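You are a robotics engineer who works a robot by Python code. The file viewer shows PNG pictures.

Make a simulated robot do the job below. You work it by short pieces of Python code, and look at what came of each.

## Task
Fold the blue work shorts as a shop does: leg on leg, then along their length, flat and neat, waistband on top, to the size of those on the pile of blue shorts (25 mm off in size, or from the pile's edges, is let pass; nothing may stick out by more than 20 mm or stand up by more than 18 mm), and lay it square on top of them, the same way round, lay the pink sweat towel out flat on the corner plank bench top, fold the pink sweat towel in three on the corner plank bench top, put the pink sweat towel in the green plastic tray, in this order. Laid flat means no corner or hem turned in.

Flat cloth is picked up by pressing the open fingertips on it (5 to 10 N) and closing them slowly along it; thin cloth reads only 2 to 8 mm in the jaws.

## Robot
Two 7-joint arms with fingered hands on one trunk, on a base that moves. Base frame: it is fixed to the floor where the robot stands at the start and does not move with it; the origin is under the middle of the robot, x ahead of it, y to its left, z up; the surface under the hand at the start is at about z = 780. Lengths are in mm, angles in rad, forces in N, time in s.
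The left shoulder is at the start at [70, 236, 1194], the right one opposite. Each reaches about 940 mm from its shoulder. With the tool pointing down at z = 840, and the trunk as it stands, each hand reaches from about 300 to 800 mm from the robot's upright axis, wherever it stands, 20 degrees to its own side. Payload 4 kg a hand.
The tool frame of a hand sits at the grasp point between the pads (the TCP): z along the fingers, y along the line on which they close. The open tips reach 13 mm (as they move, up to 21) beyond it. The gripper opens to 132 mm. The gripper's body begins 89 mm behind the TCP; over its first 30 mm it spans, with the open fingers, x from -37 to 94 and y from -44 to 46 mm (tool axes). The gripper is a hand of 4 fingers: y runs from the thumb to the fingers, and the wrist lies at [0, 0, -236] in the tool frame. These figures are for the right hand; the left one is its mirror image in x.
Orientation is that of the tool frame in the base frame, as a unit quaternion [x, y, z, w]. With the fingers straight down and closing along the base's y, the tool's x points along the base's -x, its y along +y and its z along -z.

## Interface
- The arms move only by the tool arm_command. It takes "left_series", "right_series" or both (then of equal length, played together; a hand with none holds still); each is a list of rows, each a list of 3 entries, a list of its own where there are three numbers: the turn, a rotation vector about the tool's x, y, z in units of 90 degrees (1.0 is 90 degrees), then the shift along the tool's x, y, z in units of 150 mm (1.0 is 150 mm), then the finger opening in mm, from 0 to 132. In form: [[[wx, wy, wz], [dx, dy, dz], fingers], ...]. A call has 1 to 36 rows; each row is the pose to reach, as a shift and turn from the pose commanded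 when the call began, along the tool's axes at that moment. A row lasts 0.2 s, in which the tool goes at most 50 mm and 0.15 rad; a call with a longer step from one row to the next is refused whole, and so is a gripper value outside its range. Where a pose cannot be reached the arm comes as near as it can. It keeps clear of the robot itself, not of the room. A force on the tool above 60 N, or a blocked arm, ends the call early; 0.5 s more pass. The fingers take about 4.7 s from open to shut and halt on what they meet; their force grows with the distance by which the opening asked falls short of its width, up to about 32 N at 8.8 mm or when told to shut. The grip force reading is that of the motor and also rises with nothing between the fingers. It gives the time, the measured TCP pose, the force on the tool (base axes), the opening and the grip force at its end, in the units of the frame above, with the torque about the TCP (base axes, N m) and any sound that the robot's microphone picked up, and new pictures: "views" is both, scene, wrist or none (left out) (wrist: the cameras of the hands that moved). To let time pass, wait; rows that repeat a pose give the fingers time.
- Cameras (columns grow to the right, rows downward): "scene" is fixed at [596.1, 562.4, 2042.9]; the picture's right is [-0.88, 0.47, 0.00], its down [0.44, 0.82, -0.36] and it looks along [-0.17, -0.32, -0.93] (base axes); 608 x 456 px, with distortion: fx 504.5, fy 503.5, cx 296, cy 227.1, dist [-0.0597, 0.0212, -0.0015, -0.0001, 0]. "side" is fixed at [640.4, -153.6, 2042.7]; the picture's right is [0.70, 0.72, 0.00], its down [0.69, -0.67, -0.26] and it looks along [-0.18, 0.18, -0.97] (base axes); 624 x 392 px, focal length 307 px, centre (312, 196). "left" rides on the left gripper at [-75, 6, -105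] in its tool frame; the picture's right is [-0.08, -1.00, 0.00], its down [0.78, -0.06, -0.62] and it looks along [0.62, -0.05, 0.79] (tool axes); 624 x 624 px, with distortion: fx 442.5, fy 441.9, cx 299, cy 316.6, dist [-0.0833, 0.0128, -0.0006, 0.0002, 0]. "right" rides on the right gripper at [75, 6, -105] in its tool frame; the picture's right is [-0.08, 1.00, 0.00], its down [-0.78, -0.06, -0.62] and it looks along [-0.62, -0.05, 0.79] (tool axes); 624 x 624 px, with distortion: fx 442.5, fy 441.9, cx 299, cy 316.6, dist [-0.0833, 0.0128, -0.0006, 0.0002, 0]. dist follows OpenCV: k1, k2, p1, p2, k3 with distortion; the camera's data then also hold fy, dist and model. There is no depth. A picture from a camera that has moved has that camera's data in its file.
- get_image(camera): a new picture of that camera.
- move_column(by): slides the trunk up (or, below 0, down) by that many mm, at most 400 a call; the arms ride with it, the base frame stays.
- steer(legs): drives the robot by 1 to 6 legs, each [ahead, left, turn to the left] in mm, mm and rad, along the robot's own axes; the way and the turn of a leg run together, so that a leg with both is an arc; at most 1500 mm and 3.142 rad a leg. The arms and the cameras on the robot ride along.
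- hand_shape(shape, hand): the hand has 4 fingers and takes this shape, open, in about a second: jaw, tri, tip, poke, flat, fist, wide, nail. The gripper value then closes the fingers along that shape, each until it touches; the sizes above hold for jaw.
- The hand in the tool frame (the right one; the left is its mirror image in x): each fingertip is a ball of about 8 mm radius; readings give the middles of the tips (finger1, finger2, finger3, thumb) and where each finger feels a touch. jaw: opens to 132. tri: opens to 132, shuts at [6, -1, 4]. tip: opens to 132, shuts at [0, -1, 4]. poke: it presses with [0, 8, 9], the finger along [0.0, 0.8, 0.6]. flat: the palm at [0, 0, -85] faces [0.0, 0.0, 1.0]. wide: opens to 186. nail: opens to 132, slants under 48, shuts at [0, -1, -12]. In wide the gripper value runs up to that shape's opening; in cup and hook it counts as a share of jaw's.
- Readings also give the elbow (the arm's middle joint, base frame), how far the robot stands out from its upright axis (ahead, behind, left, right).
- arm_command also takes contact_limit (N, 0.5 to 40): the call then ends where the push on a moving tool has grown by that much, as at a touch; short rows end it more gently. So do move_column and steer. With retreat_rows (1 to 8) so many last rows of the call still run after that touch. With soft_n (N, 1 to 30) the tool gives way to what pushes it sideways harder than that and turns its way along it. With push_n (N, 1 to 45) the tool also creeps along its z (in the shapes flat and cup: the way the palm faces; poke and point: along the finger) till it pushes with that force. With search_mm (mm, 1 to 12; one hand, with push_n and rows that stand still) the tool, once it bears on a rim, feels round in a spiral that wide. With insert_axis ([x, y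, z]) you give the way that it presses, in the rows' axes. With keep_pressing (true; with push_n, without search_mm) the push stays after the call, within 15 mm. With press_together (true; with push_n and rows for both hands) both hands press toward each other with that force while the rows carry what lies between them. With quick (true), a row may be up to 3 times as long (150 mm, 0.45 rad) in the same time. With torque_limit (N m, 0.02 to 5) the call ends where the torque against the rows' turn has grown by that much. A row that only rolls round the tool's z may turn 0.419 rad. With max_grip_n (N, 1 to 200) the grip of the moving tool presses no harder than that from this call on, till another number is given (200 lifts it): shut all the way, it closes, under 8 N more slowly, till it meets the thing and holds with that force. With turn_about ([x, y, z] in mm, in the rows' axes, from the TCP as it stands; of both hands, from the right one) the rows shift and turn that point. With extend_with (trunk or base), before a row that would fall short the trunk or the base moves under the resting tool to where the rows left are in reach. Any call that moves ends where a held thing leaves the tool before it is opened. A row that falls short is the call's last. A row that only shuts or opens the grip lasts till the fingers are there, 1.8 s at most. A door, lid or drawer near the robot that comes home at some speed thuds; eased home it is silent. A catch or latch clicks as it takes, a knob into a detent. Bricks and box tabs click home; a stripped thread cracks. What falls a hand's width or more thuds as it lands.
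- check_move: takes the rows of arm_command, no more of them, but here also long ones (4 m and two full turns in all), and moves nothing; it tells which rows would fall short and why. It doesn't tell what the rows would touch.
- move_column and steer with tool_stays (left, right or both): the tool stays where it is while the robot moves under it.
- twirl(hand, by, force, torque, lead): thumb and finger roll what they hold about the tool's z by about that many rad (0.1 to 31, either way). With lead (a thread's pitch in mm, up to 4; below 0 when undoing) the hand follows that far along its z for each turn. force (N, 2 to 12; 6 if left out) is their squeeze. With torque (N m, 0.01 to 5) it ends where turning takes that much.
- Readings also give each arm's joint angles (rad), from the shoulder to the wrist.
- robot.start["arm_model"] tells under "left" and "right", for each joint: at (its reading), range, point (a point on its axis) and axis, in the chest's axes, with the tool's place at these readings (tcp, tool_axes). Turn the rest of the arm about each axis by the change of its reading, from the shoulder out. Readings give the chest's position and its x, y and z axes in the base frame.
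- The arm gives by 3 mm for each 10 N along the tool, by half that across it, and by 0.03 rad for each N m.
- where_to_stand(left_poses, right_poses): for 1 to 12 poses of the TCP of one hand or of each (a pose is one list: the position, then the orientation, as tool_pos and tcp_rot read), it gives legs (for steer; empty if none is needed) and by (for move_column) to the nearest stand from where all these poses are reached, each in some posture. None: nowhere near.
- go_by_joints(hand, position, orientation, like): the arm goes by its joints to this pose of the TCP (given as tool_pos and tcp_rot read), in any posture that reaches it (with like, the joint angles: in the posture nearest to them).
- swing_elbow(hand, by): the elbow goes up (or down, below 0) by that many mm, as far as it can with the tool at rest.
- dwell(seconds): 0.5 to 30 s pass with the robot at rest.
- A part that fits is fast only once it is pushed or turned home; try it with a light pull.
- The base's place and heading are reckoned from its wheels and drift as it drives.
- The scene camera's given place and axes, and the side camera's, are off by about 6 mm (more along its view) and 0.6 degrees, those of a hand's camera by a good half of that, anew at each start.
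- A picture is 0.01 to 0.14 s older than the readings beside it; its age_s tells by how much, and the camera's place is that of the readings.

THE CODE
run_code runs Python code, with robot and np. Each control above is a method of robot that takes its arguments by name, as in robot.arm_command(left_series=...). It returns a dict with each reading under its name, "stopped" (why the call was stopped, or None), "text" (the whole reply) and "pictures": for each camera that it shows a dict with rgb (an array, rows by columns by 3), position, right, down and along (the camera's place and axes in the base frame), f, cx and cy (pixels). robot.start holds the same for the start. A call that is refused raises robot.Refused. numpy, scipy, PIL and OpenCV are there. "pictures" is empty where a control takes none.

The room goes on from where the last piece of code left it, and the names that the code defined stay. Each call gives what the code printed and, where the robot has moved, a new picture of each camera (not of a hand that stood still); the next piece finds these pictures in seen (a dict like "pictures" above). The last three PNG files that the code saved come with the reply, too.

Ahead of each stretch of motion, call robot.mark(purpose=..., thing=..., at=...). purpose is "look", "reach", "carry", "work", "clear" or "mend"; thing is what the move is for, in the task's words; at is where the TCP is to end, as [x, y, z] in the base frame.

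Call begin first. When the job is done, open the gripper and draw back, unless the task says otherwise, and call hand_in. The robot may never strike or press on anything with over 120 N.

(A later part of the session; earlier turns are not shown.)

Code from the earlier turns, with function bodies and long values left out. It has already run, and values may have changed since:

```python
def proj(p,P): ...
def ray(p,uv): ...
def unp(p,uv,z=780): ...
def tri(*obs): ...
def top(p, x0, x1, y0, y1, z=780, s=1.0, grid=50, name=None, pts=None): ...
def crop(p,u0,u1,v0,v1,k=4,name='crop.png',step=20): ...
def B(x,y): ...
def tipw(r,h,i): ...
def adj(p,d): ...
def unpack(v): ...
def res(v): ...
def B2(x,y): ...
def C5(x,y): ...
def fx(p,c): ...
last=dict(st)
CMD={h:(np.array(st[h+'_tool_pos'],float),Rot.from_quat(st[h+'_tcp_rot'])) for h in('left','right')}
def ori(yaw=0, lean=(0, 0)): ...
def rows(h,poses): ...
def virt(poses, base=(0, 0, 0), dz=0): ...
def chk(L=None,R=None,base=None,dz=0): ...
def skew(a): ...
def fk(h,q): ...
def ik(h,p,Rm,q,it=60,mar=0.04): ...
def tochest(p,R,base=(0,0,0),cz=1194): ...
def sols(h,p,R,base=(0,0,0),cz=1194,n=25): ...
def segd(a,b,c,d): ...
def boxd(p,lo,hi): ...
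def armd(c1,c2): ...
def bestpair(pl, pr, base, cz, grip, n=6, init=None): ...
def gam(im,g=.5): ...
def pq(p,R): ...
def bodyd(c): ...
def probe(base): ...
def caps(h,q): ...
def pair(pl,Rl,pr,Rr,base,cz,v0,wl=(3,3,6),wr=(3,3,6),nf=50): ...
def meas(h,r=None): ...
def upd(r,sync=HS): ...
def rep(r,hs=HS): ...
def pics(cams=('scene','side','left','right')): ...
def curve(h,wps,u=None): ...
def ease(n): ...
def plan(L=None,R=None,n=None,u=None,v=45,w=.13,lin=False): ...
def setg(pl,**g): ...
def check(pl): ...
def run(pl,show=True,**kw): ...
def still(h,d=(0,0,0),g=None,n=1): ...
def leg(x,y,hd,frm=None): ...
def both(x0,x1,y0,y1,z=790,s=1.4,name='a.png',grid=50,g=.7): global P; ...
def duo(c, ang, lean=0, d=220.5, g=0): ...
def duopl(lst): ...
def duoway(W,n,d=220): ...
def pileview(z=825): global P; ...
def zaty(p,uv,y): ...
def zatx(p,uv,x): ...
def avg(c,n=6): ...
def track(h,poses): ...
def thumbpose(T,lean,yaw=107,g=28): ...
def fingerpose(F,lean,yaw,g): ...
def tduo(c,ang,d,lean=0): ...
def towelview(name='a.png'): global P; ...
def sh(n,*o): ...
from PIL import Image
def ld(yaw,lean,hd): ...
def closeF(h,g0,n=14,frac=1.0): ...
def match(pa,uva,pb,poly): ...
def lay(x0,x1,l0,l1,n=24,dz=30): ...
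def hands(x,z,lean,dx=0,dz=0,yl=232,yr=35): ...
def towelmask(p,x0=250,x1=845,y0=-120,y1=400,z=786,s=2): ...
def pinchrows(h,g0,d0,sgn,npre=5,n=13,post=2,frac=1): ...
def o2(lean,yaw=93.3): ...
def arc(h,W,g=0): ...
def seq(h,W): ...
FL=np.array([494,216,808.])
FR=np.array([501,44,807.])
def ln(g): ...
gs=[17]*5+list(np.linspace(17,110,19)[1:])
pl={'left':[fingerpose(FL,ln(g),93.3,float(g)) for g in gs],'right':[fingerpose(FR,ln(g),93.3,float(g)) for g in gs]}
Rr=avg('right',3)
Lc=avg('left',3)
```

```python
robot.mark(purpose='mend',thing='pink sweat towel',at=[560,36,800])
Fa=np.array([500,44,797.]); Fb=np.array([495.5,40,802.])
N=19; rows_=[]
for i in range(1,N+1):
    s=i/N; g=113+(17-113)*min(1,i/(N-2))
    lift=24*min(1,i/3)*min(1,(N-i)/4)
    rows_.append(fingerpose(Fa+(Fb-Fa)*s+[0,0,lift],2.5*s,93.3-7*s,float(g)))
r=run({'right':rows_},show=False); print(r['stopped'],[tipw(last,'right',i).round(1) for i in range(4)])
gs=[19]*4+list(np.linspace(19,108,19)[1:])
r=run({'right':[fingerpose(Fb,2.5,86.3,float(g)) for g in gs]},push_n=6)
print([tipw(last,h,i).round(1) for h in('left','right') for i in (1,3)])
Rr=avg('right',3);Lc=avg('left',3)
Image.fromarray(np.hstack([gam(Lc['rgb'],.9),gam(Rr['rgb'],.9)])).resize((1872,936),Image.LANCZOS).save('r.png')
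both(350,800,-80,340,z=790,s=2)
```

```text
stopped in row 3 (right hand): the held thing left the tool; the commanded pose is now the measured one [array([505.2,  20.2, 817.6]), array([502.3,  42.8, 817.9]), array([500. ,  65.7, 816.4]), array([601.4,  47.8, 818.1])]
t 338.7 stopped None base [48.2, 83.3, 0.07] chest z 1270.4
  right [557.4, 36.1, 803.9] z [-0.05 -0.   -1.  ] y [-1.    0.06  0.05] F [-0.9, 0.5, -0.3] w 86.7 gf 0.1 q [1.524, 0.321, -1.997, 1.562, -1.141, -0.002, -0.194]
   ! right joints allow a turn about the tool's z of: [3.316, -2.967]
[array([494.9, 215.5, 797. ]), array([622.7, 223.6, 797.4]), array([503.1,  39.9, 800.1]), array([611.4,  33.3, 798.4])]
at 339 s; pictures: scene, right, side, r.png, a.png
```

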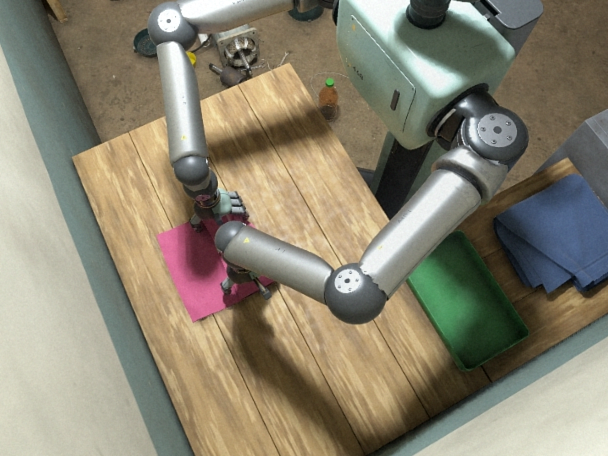

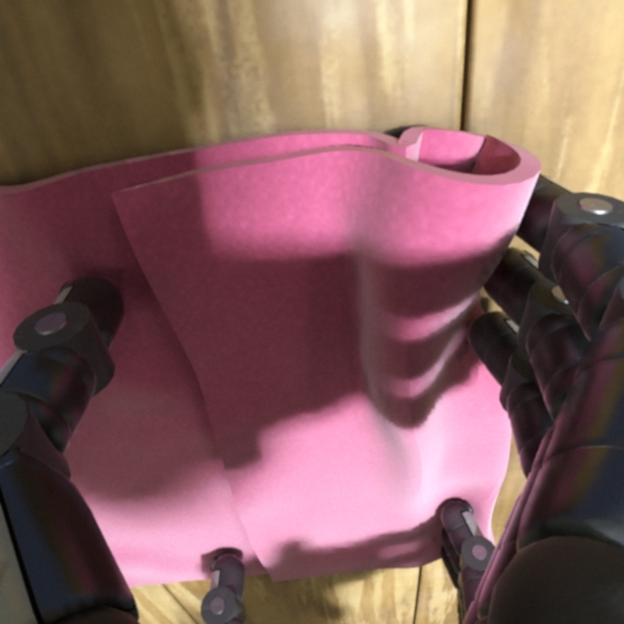

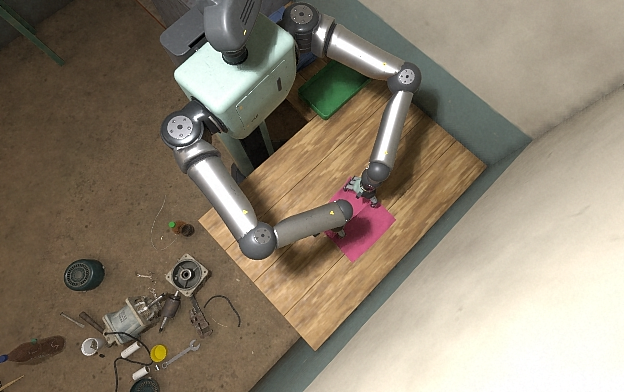

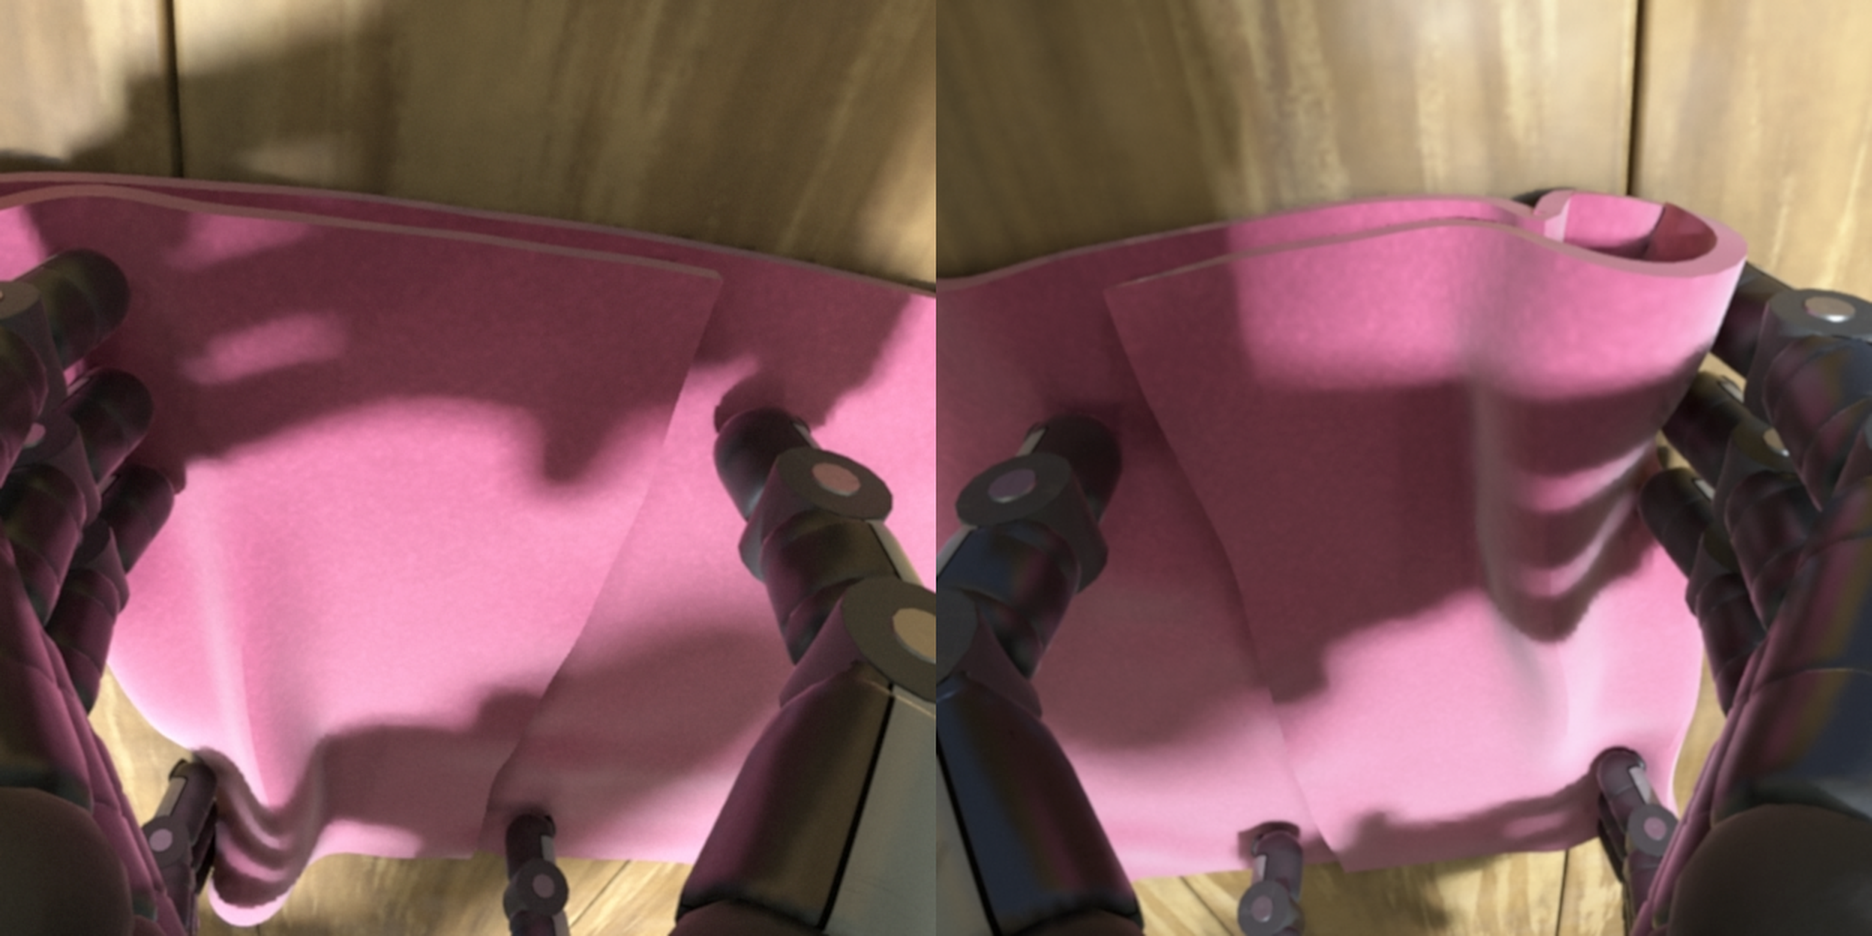

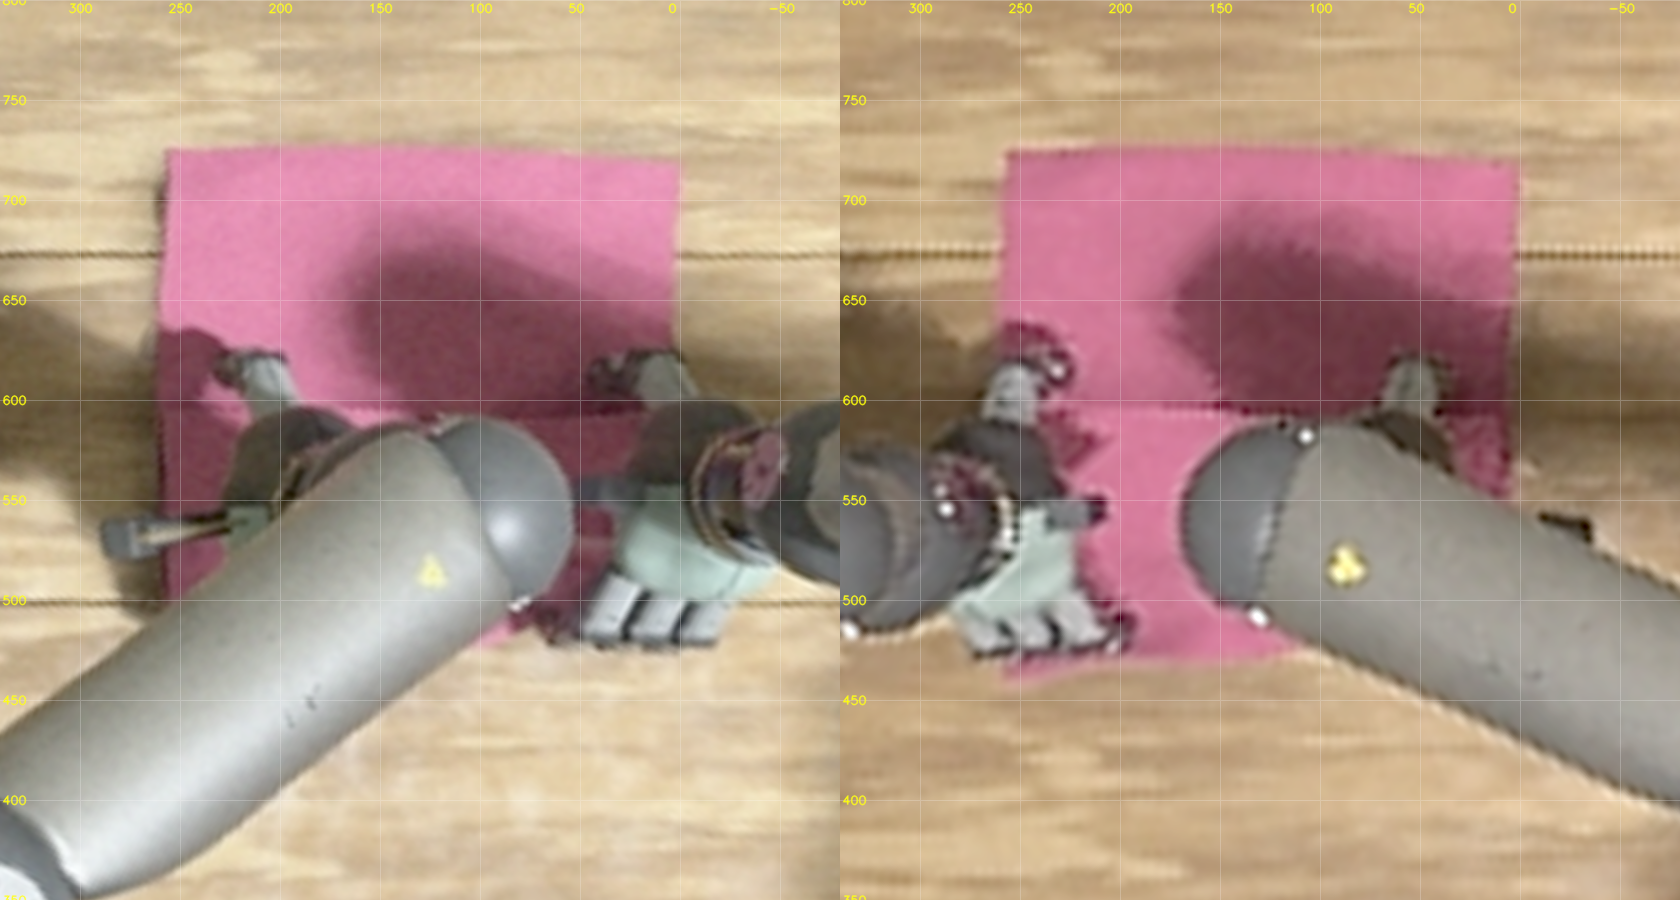

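```python
robot.mark(purpose='mend',thing='pink sweat towel',at=[535,36,818])
p,R=CMD['right']
r=run({'right':[(p+d,R,108) for d in ([-4,0,4],[-10,0,8],[-17,0,11],[-22,0,14])]})
print([tipw(last,h,i).round(1) for h in('left','right') for i in (1,3)])
Rr=avg('right',3);Lc=avg('left',3)
Image.fromarray(np.hstack([gam(Lc['rgb'],.9),gam(Rr['rgb'],.9)])).resize((1872,936),Image.LANCZOS).save('r.png')
both(350,800,-80,340,z=790,s=2)
```

```text
t 340.3 stopped None base [48.2, 83.3, 0.07] chest z 1270.4
  right [535.5, 35.8, 818.3] z [-0.04 -0.   -1.  ] y [-1.    0.06  0.04] F [-0.7, 0.5, -0.4] w 106.4 gf 0.0 q [1.541, 0.353, -1.976, 1.672, -1.168, -0.03, -0.122]
   ! right joints allow a turn about the tool's z of: [3.142, -3.142]
[array([494.8, 215.4, 797. ]), array([622.6, 223.5, 797.4]), array([473.3,  39.8, 815.2]), array([598.6,  32.3, 812.3])]
at 340 s; pictures: scene, right, side, r.png, a.png
```

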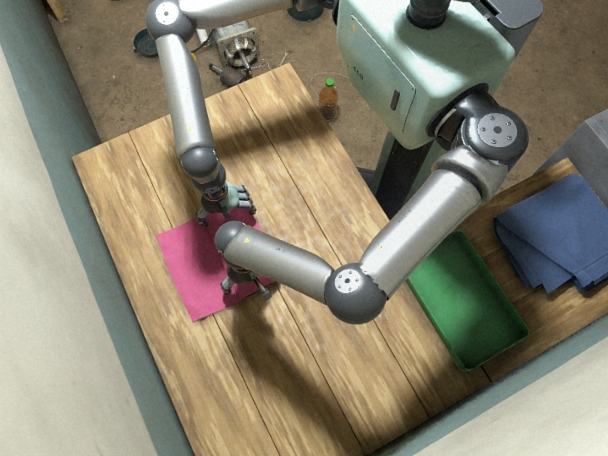

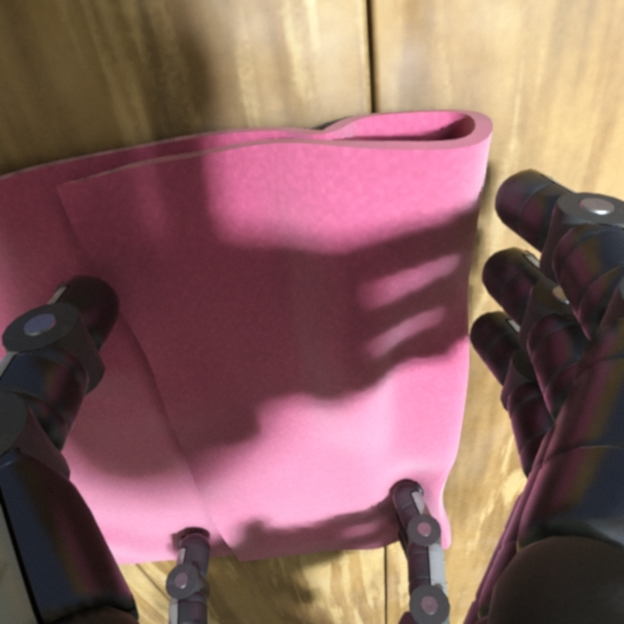

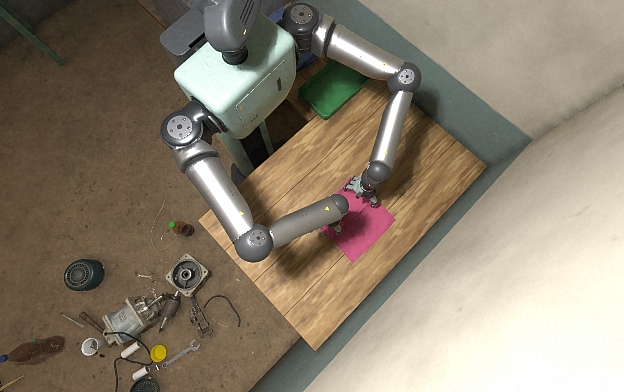

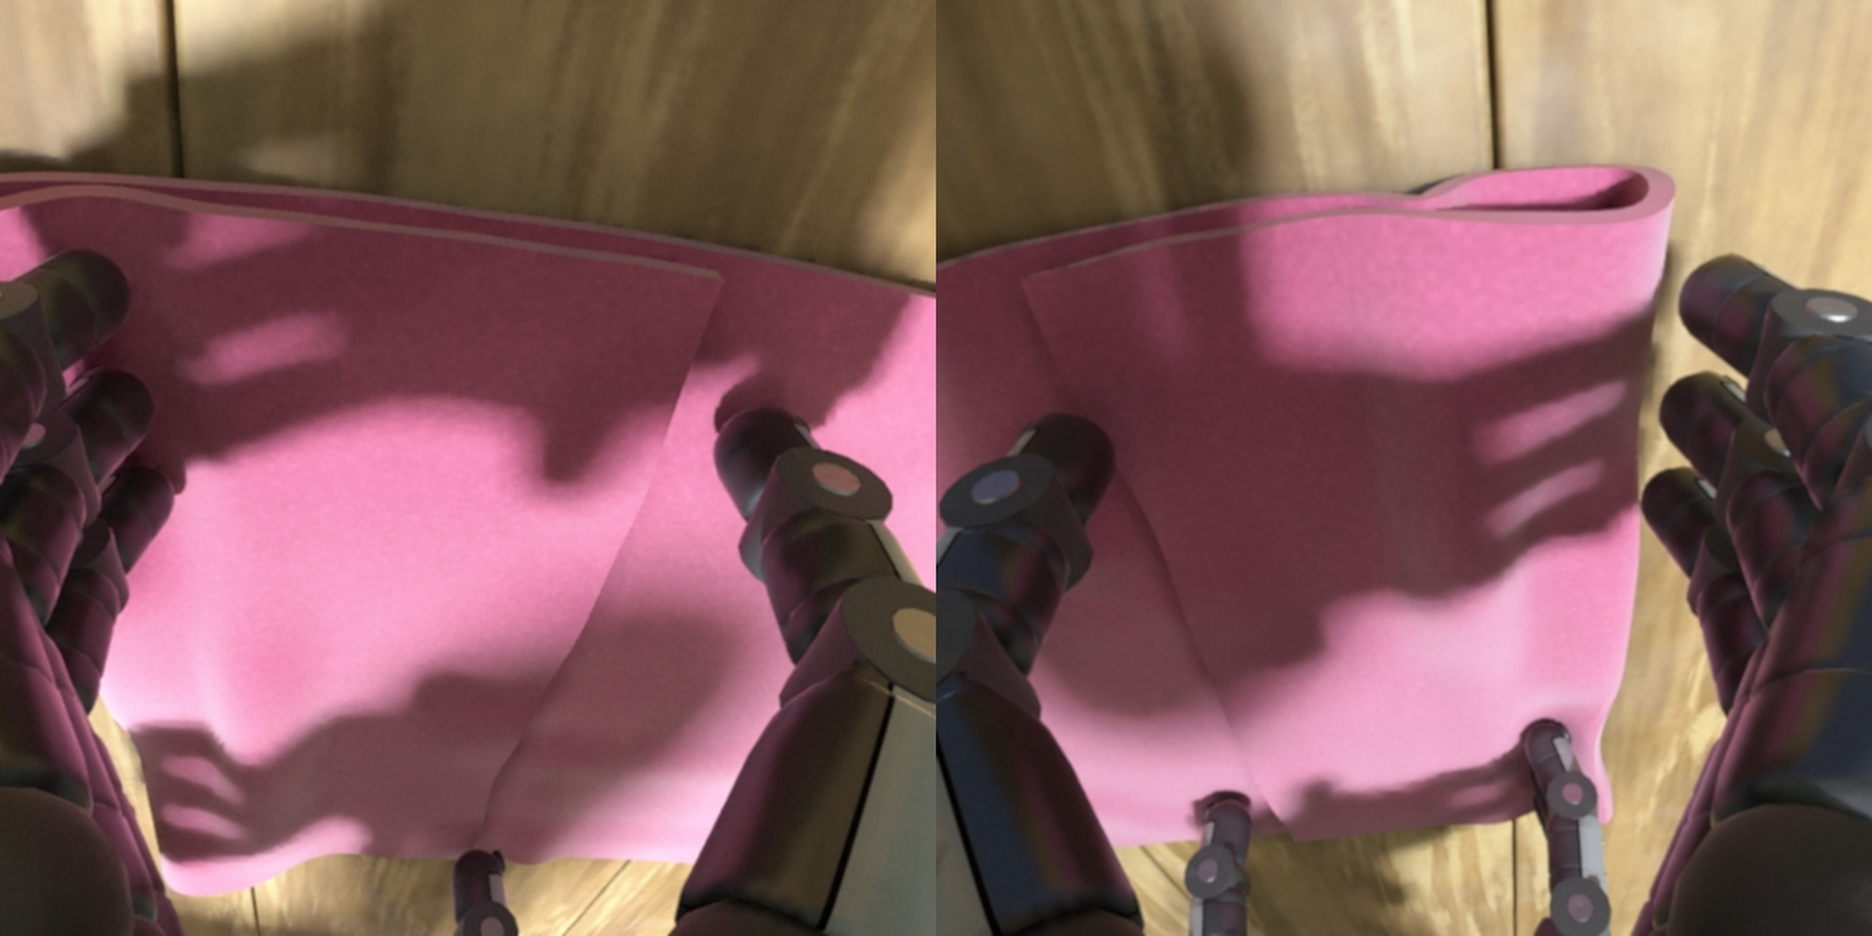

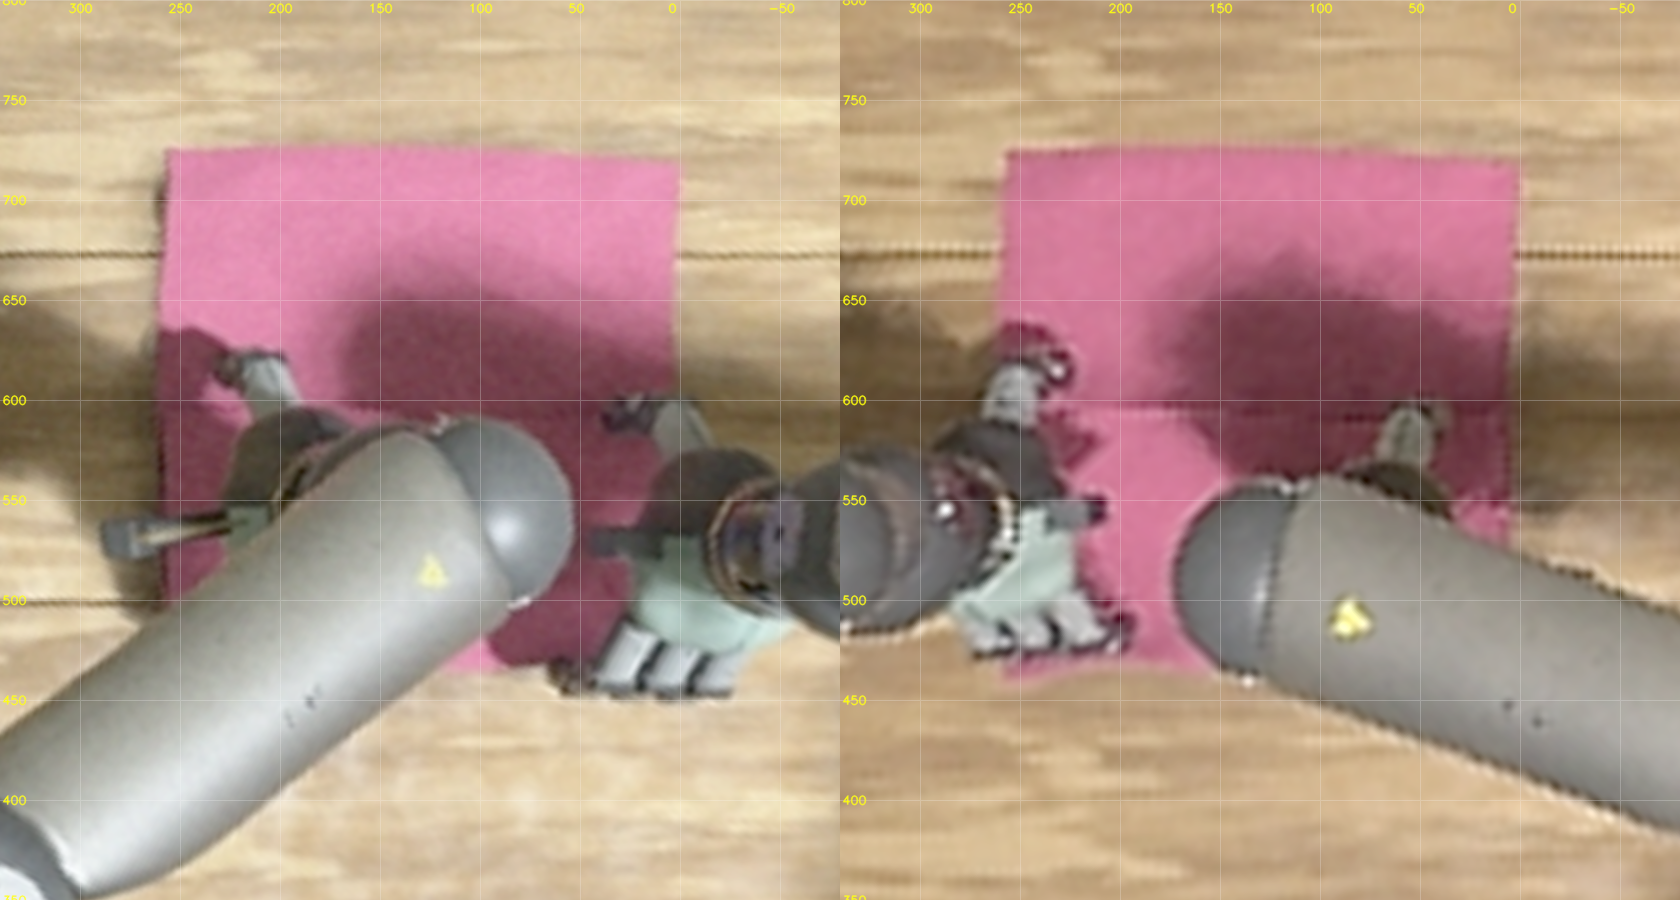

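```python
robot.mark(purpose='mend',thing='pink sweat towel',at=[562,38,800])
def spread(T,g,lean,yaw): return thumbpose(T,lean,yaw,g)
TR=np.array([620,38,799.]); 
r=run(plan(R=[(spread(TR,108,2.3,90)[0]+[-3,0,12],ori(89,(-2.3,0)),108),spread(TR,108,2.3,90)],n=5),show=False); print(r['stopped'])
if not r['stopped']:
    TL=tipw(last,'left',3); TL[2]=795
    ss=np.r_[[0]*4,np.linspace(0,1,8)[1:],1]
    Lr=[spread(TL,110+13*s,min(2.3,0.8*(i+1)),93.3) for i,s in enumerate(ss)]
    Rw=[spread(TR+np.array([17,0,0])*s,108+24*s,2.3,90) for s in ss]
    r=run({'left':Lr,'right':Rw},push_n=6)
print([tipw(last,h,i).round(1) for h in('left','right') for i in (1,3)])
Rr=avg('right',3);Lc=avg('left',3)
Image.fromarray(np.hstack([gam(Lc['rgb'],.9),gam(Rr['rgb'],.9)])).resize((1872,936),Image.LANCZOS).save('r.png')
both(350,800,-80,340,z=790,s=2)
```

```text
None
t 345.2 stopped None base [48.2, 83.3, 0.07] chest z 1270.5
  left [550.4, 219.3, 799.1] z [-0.04  0.   -1.  ] y [-1.   -0.06  0.04] F [-1.0, 0.7, 6.6] w 125.1 gf 0.1 q [1.511, 0.335, -1.998, 1.541, -1.138, -0.012, -0.38]
  right [561.6, 38.2, 801.5] z [-0.03  0.01 -1.  ] y [-1.   -0.    0.03] F [-3.5, 0.4, 7.0] w 131.9 gf 0.1 q [1.517, 0.321, -1.998, 1.552, -1.124, -0.016, -0.265]
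   ! left joints allow a turn about the tool's z of: [2.793, -3.491]
   ! right joints allow a turn about the tool's z of: [3.316, -2.967]
[array([479.4, 216.2, 796.5]), array([622.3, 223.2, 793.4]), array([486.9,  38.6, 798.8]), array([634.9,  37.7, 794.5])]
at 345 s; pictures: scene, right, left, side, r.png, a.png
```

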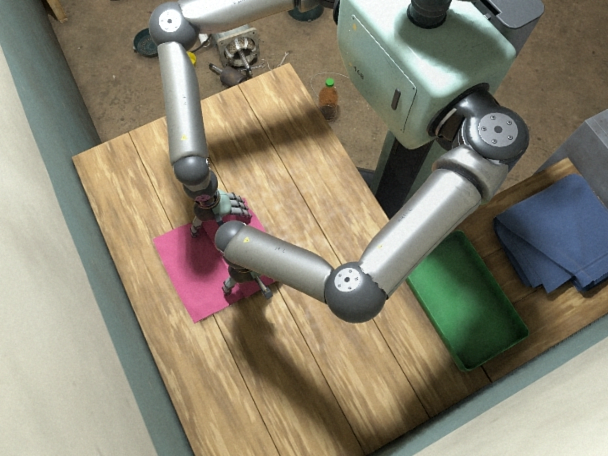

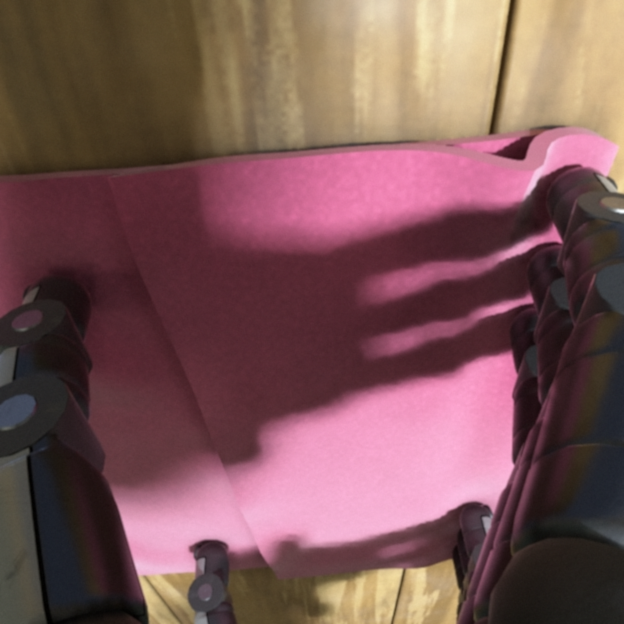

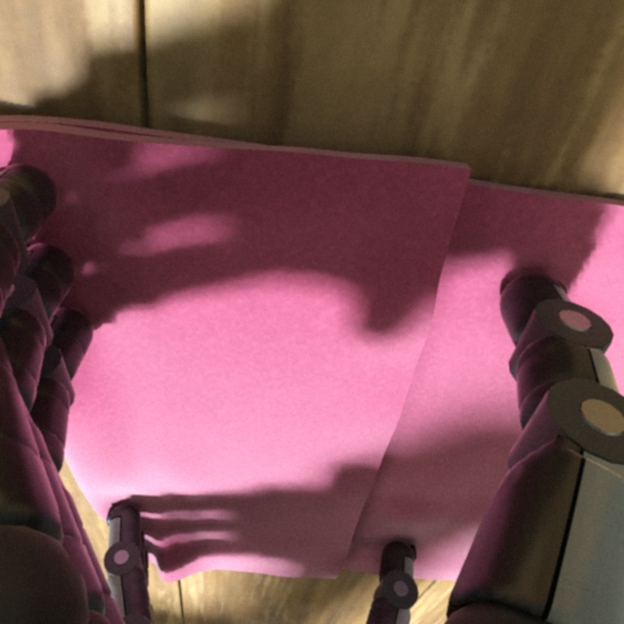

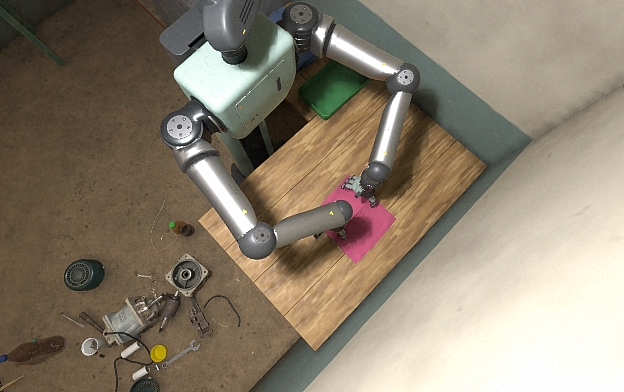

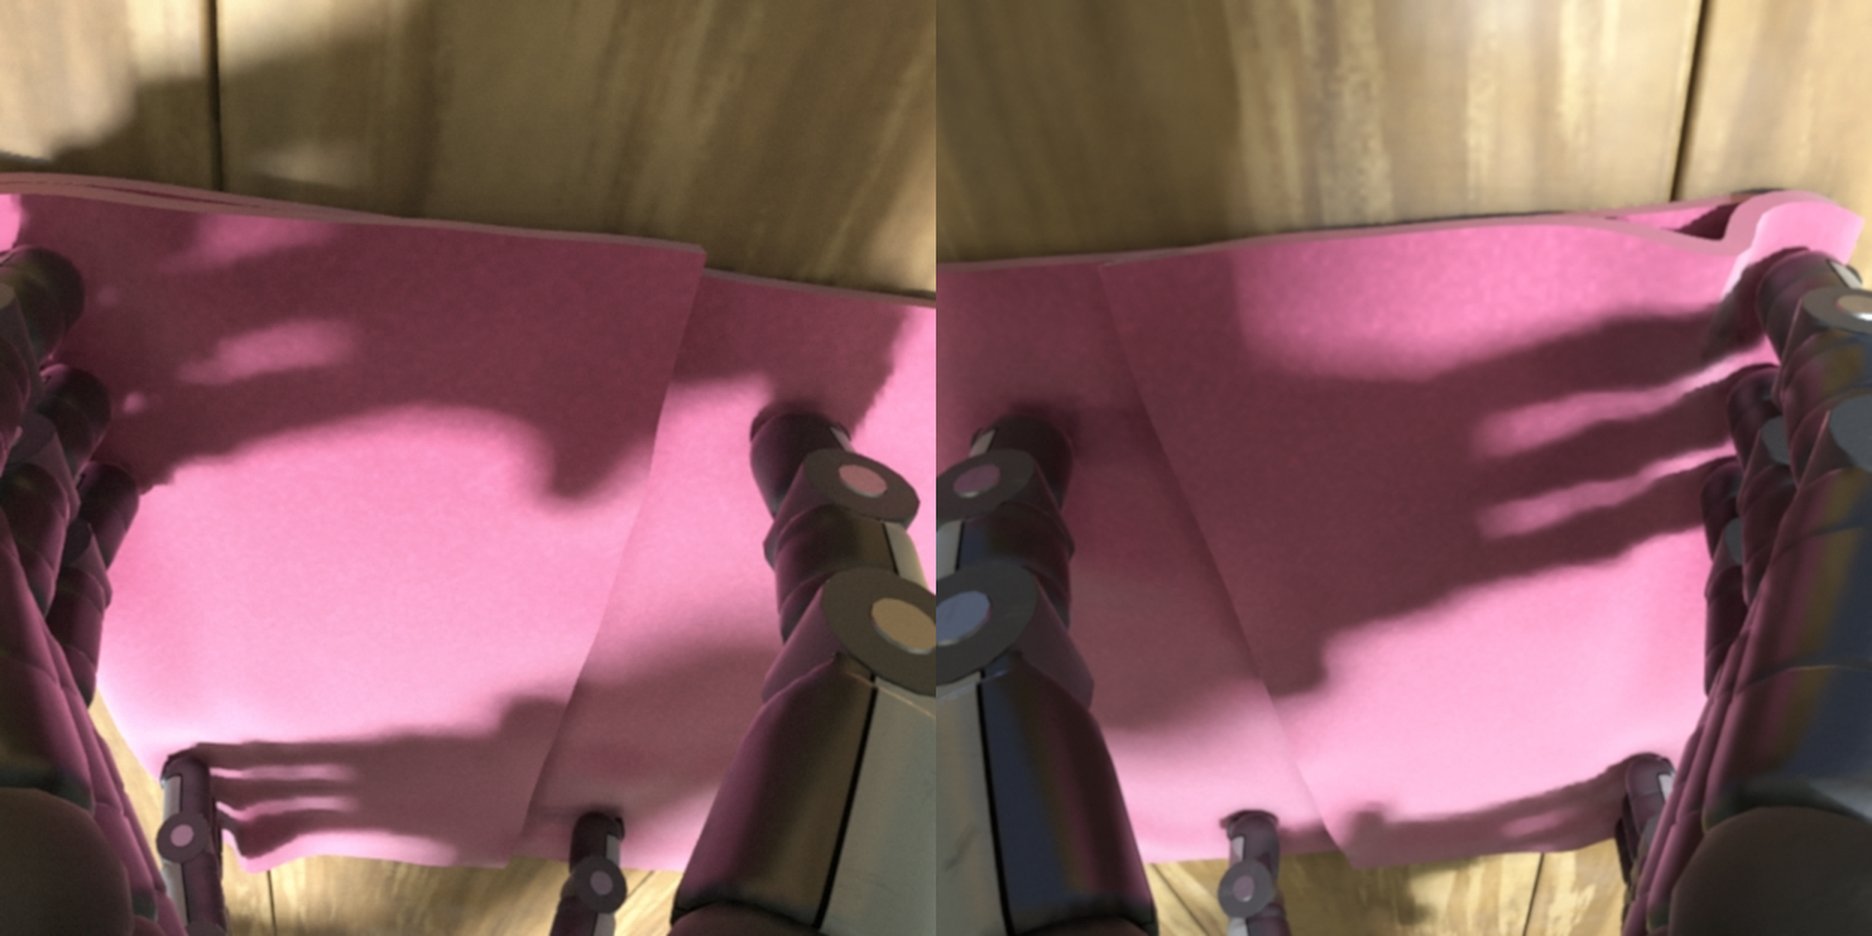

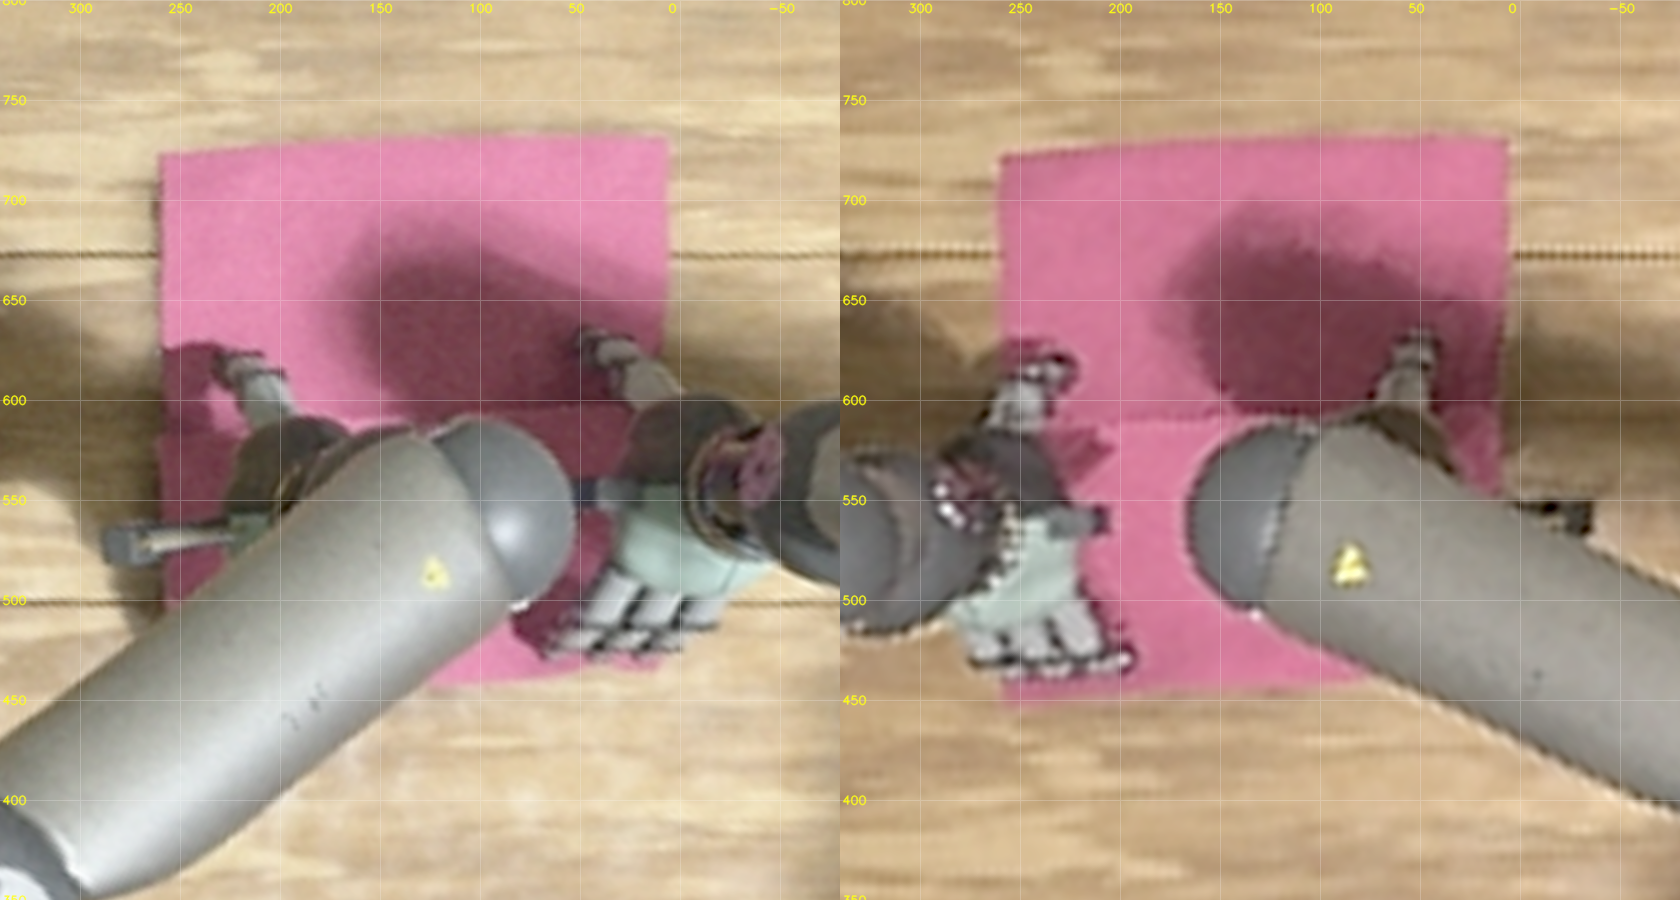

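```python
robot.mark(purpose='reach',thing='pink sweat towel',at=[714,33,845])
def go(L=None,R=None,n=None,g=None,**kw):
    # run a path; if it ends on a false lost-grip report, carry on with the rows that are left
    pl=plan(L=L,R=R,n=n)
    if g is not None: pl=setg(pl,**{h:g for h in pl})
    c=check(pl)
    if 'every row' not in c: print(c); return None
    for k in range(3):
        r=run(pl,show=False,**kw)
        if not(r['stopped'] and 'left the tool' in r['stopped']): break
        print(r['stopped']); import re
        i=int(re.search(r'row (\d+)',r['stopped']).group(1)); pl={h:o[i:] for h,o in pl.items()}
        if not len(next(iter(pl.values()))): break
    rep(r,list(pl)); return r
pL,RL=CMD['left'];pR,RR=CMD['right']
r=run({'left':[(pL+[0,0,d],RL,125) for d in (6,16)],'right':[(pR+[0,0,d],RR,132) for d in (6,16)]},show=False); print(r['stopped'])
r=go(L=[((600,226,850),ori(92.5,(-1,0)),90),((704,232,845),ori(92,(-1.5,0)),48)],R=[((610,35,850),ori(91,(-1,0)),90),((714,33,845),ori(92,(-1.5,0)),48)],n=14,g=48)
Rr=avg('right',3);Lc=avg('left',3)
Image.fromarray(np.hstack([gam(Lc['rgb'],.9),gam(Rr['rgb'],.9)])).resize((1872,936),Image.LANCZOS).save('r.png')
both(350,800,-80,340,z=790,s=2)
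```

```text
None
t 350.6 stopped None base [48.2, 83.3, 0.07] chest z 1270.4
  left [704.8, 234.3, 841.2] z [-0.04 -0.   -1.  ] y [-1.   -0.04  0.04] F [-0.1, 0.6, 0.2] w 48.3 gf 0.0 q [1.536, 0.003, -2.122, 0.691, -1.194, 0.415, -0.833]
  right [716.2, 33.5, 840.8] z [-0.04 -0.   -1.  ] y [-1.   -0.03  0.04] F [-0.9, 0.4, -0.1] w 47.6 gf 0.1 q [1.545, 0.016, -2.124, 0.733, -1.183, 0.403, -0.738]
   ! left joints allow a turn about the tool's z of: [2.443, -4.538]
   ! right joints allow a turn about the tool's z of: [4.363, -2.618]
at 351 s; pictures: scene, right, left, side, r.png, a.png
```

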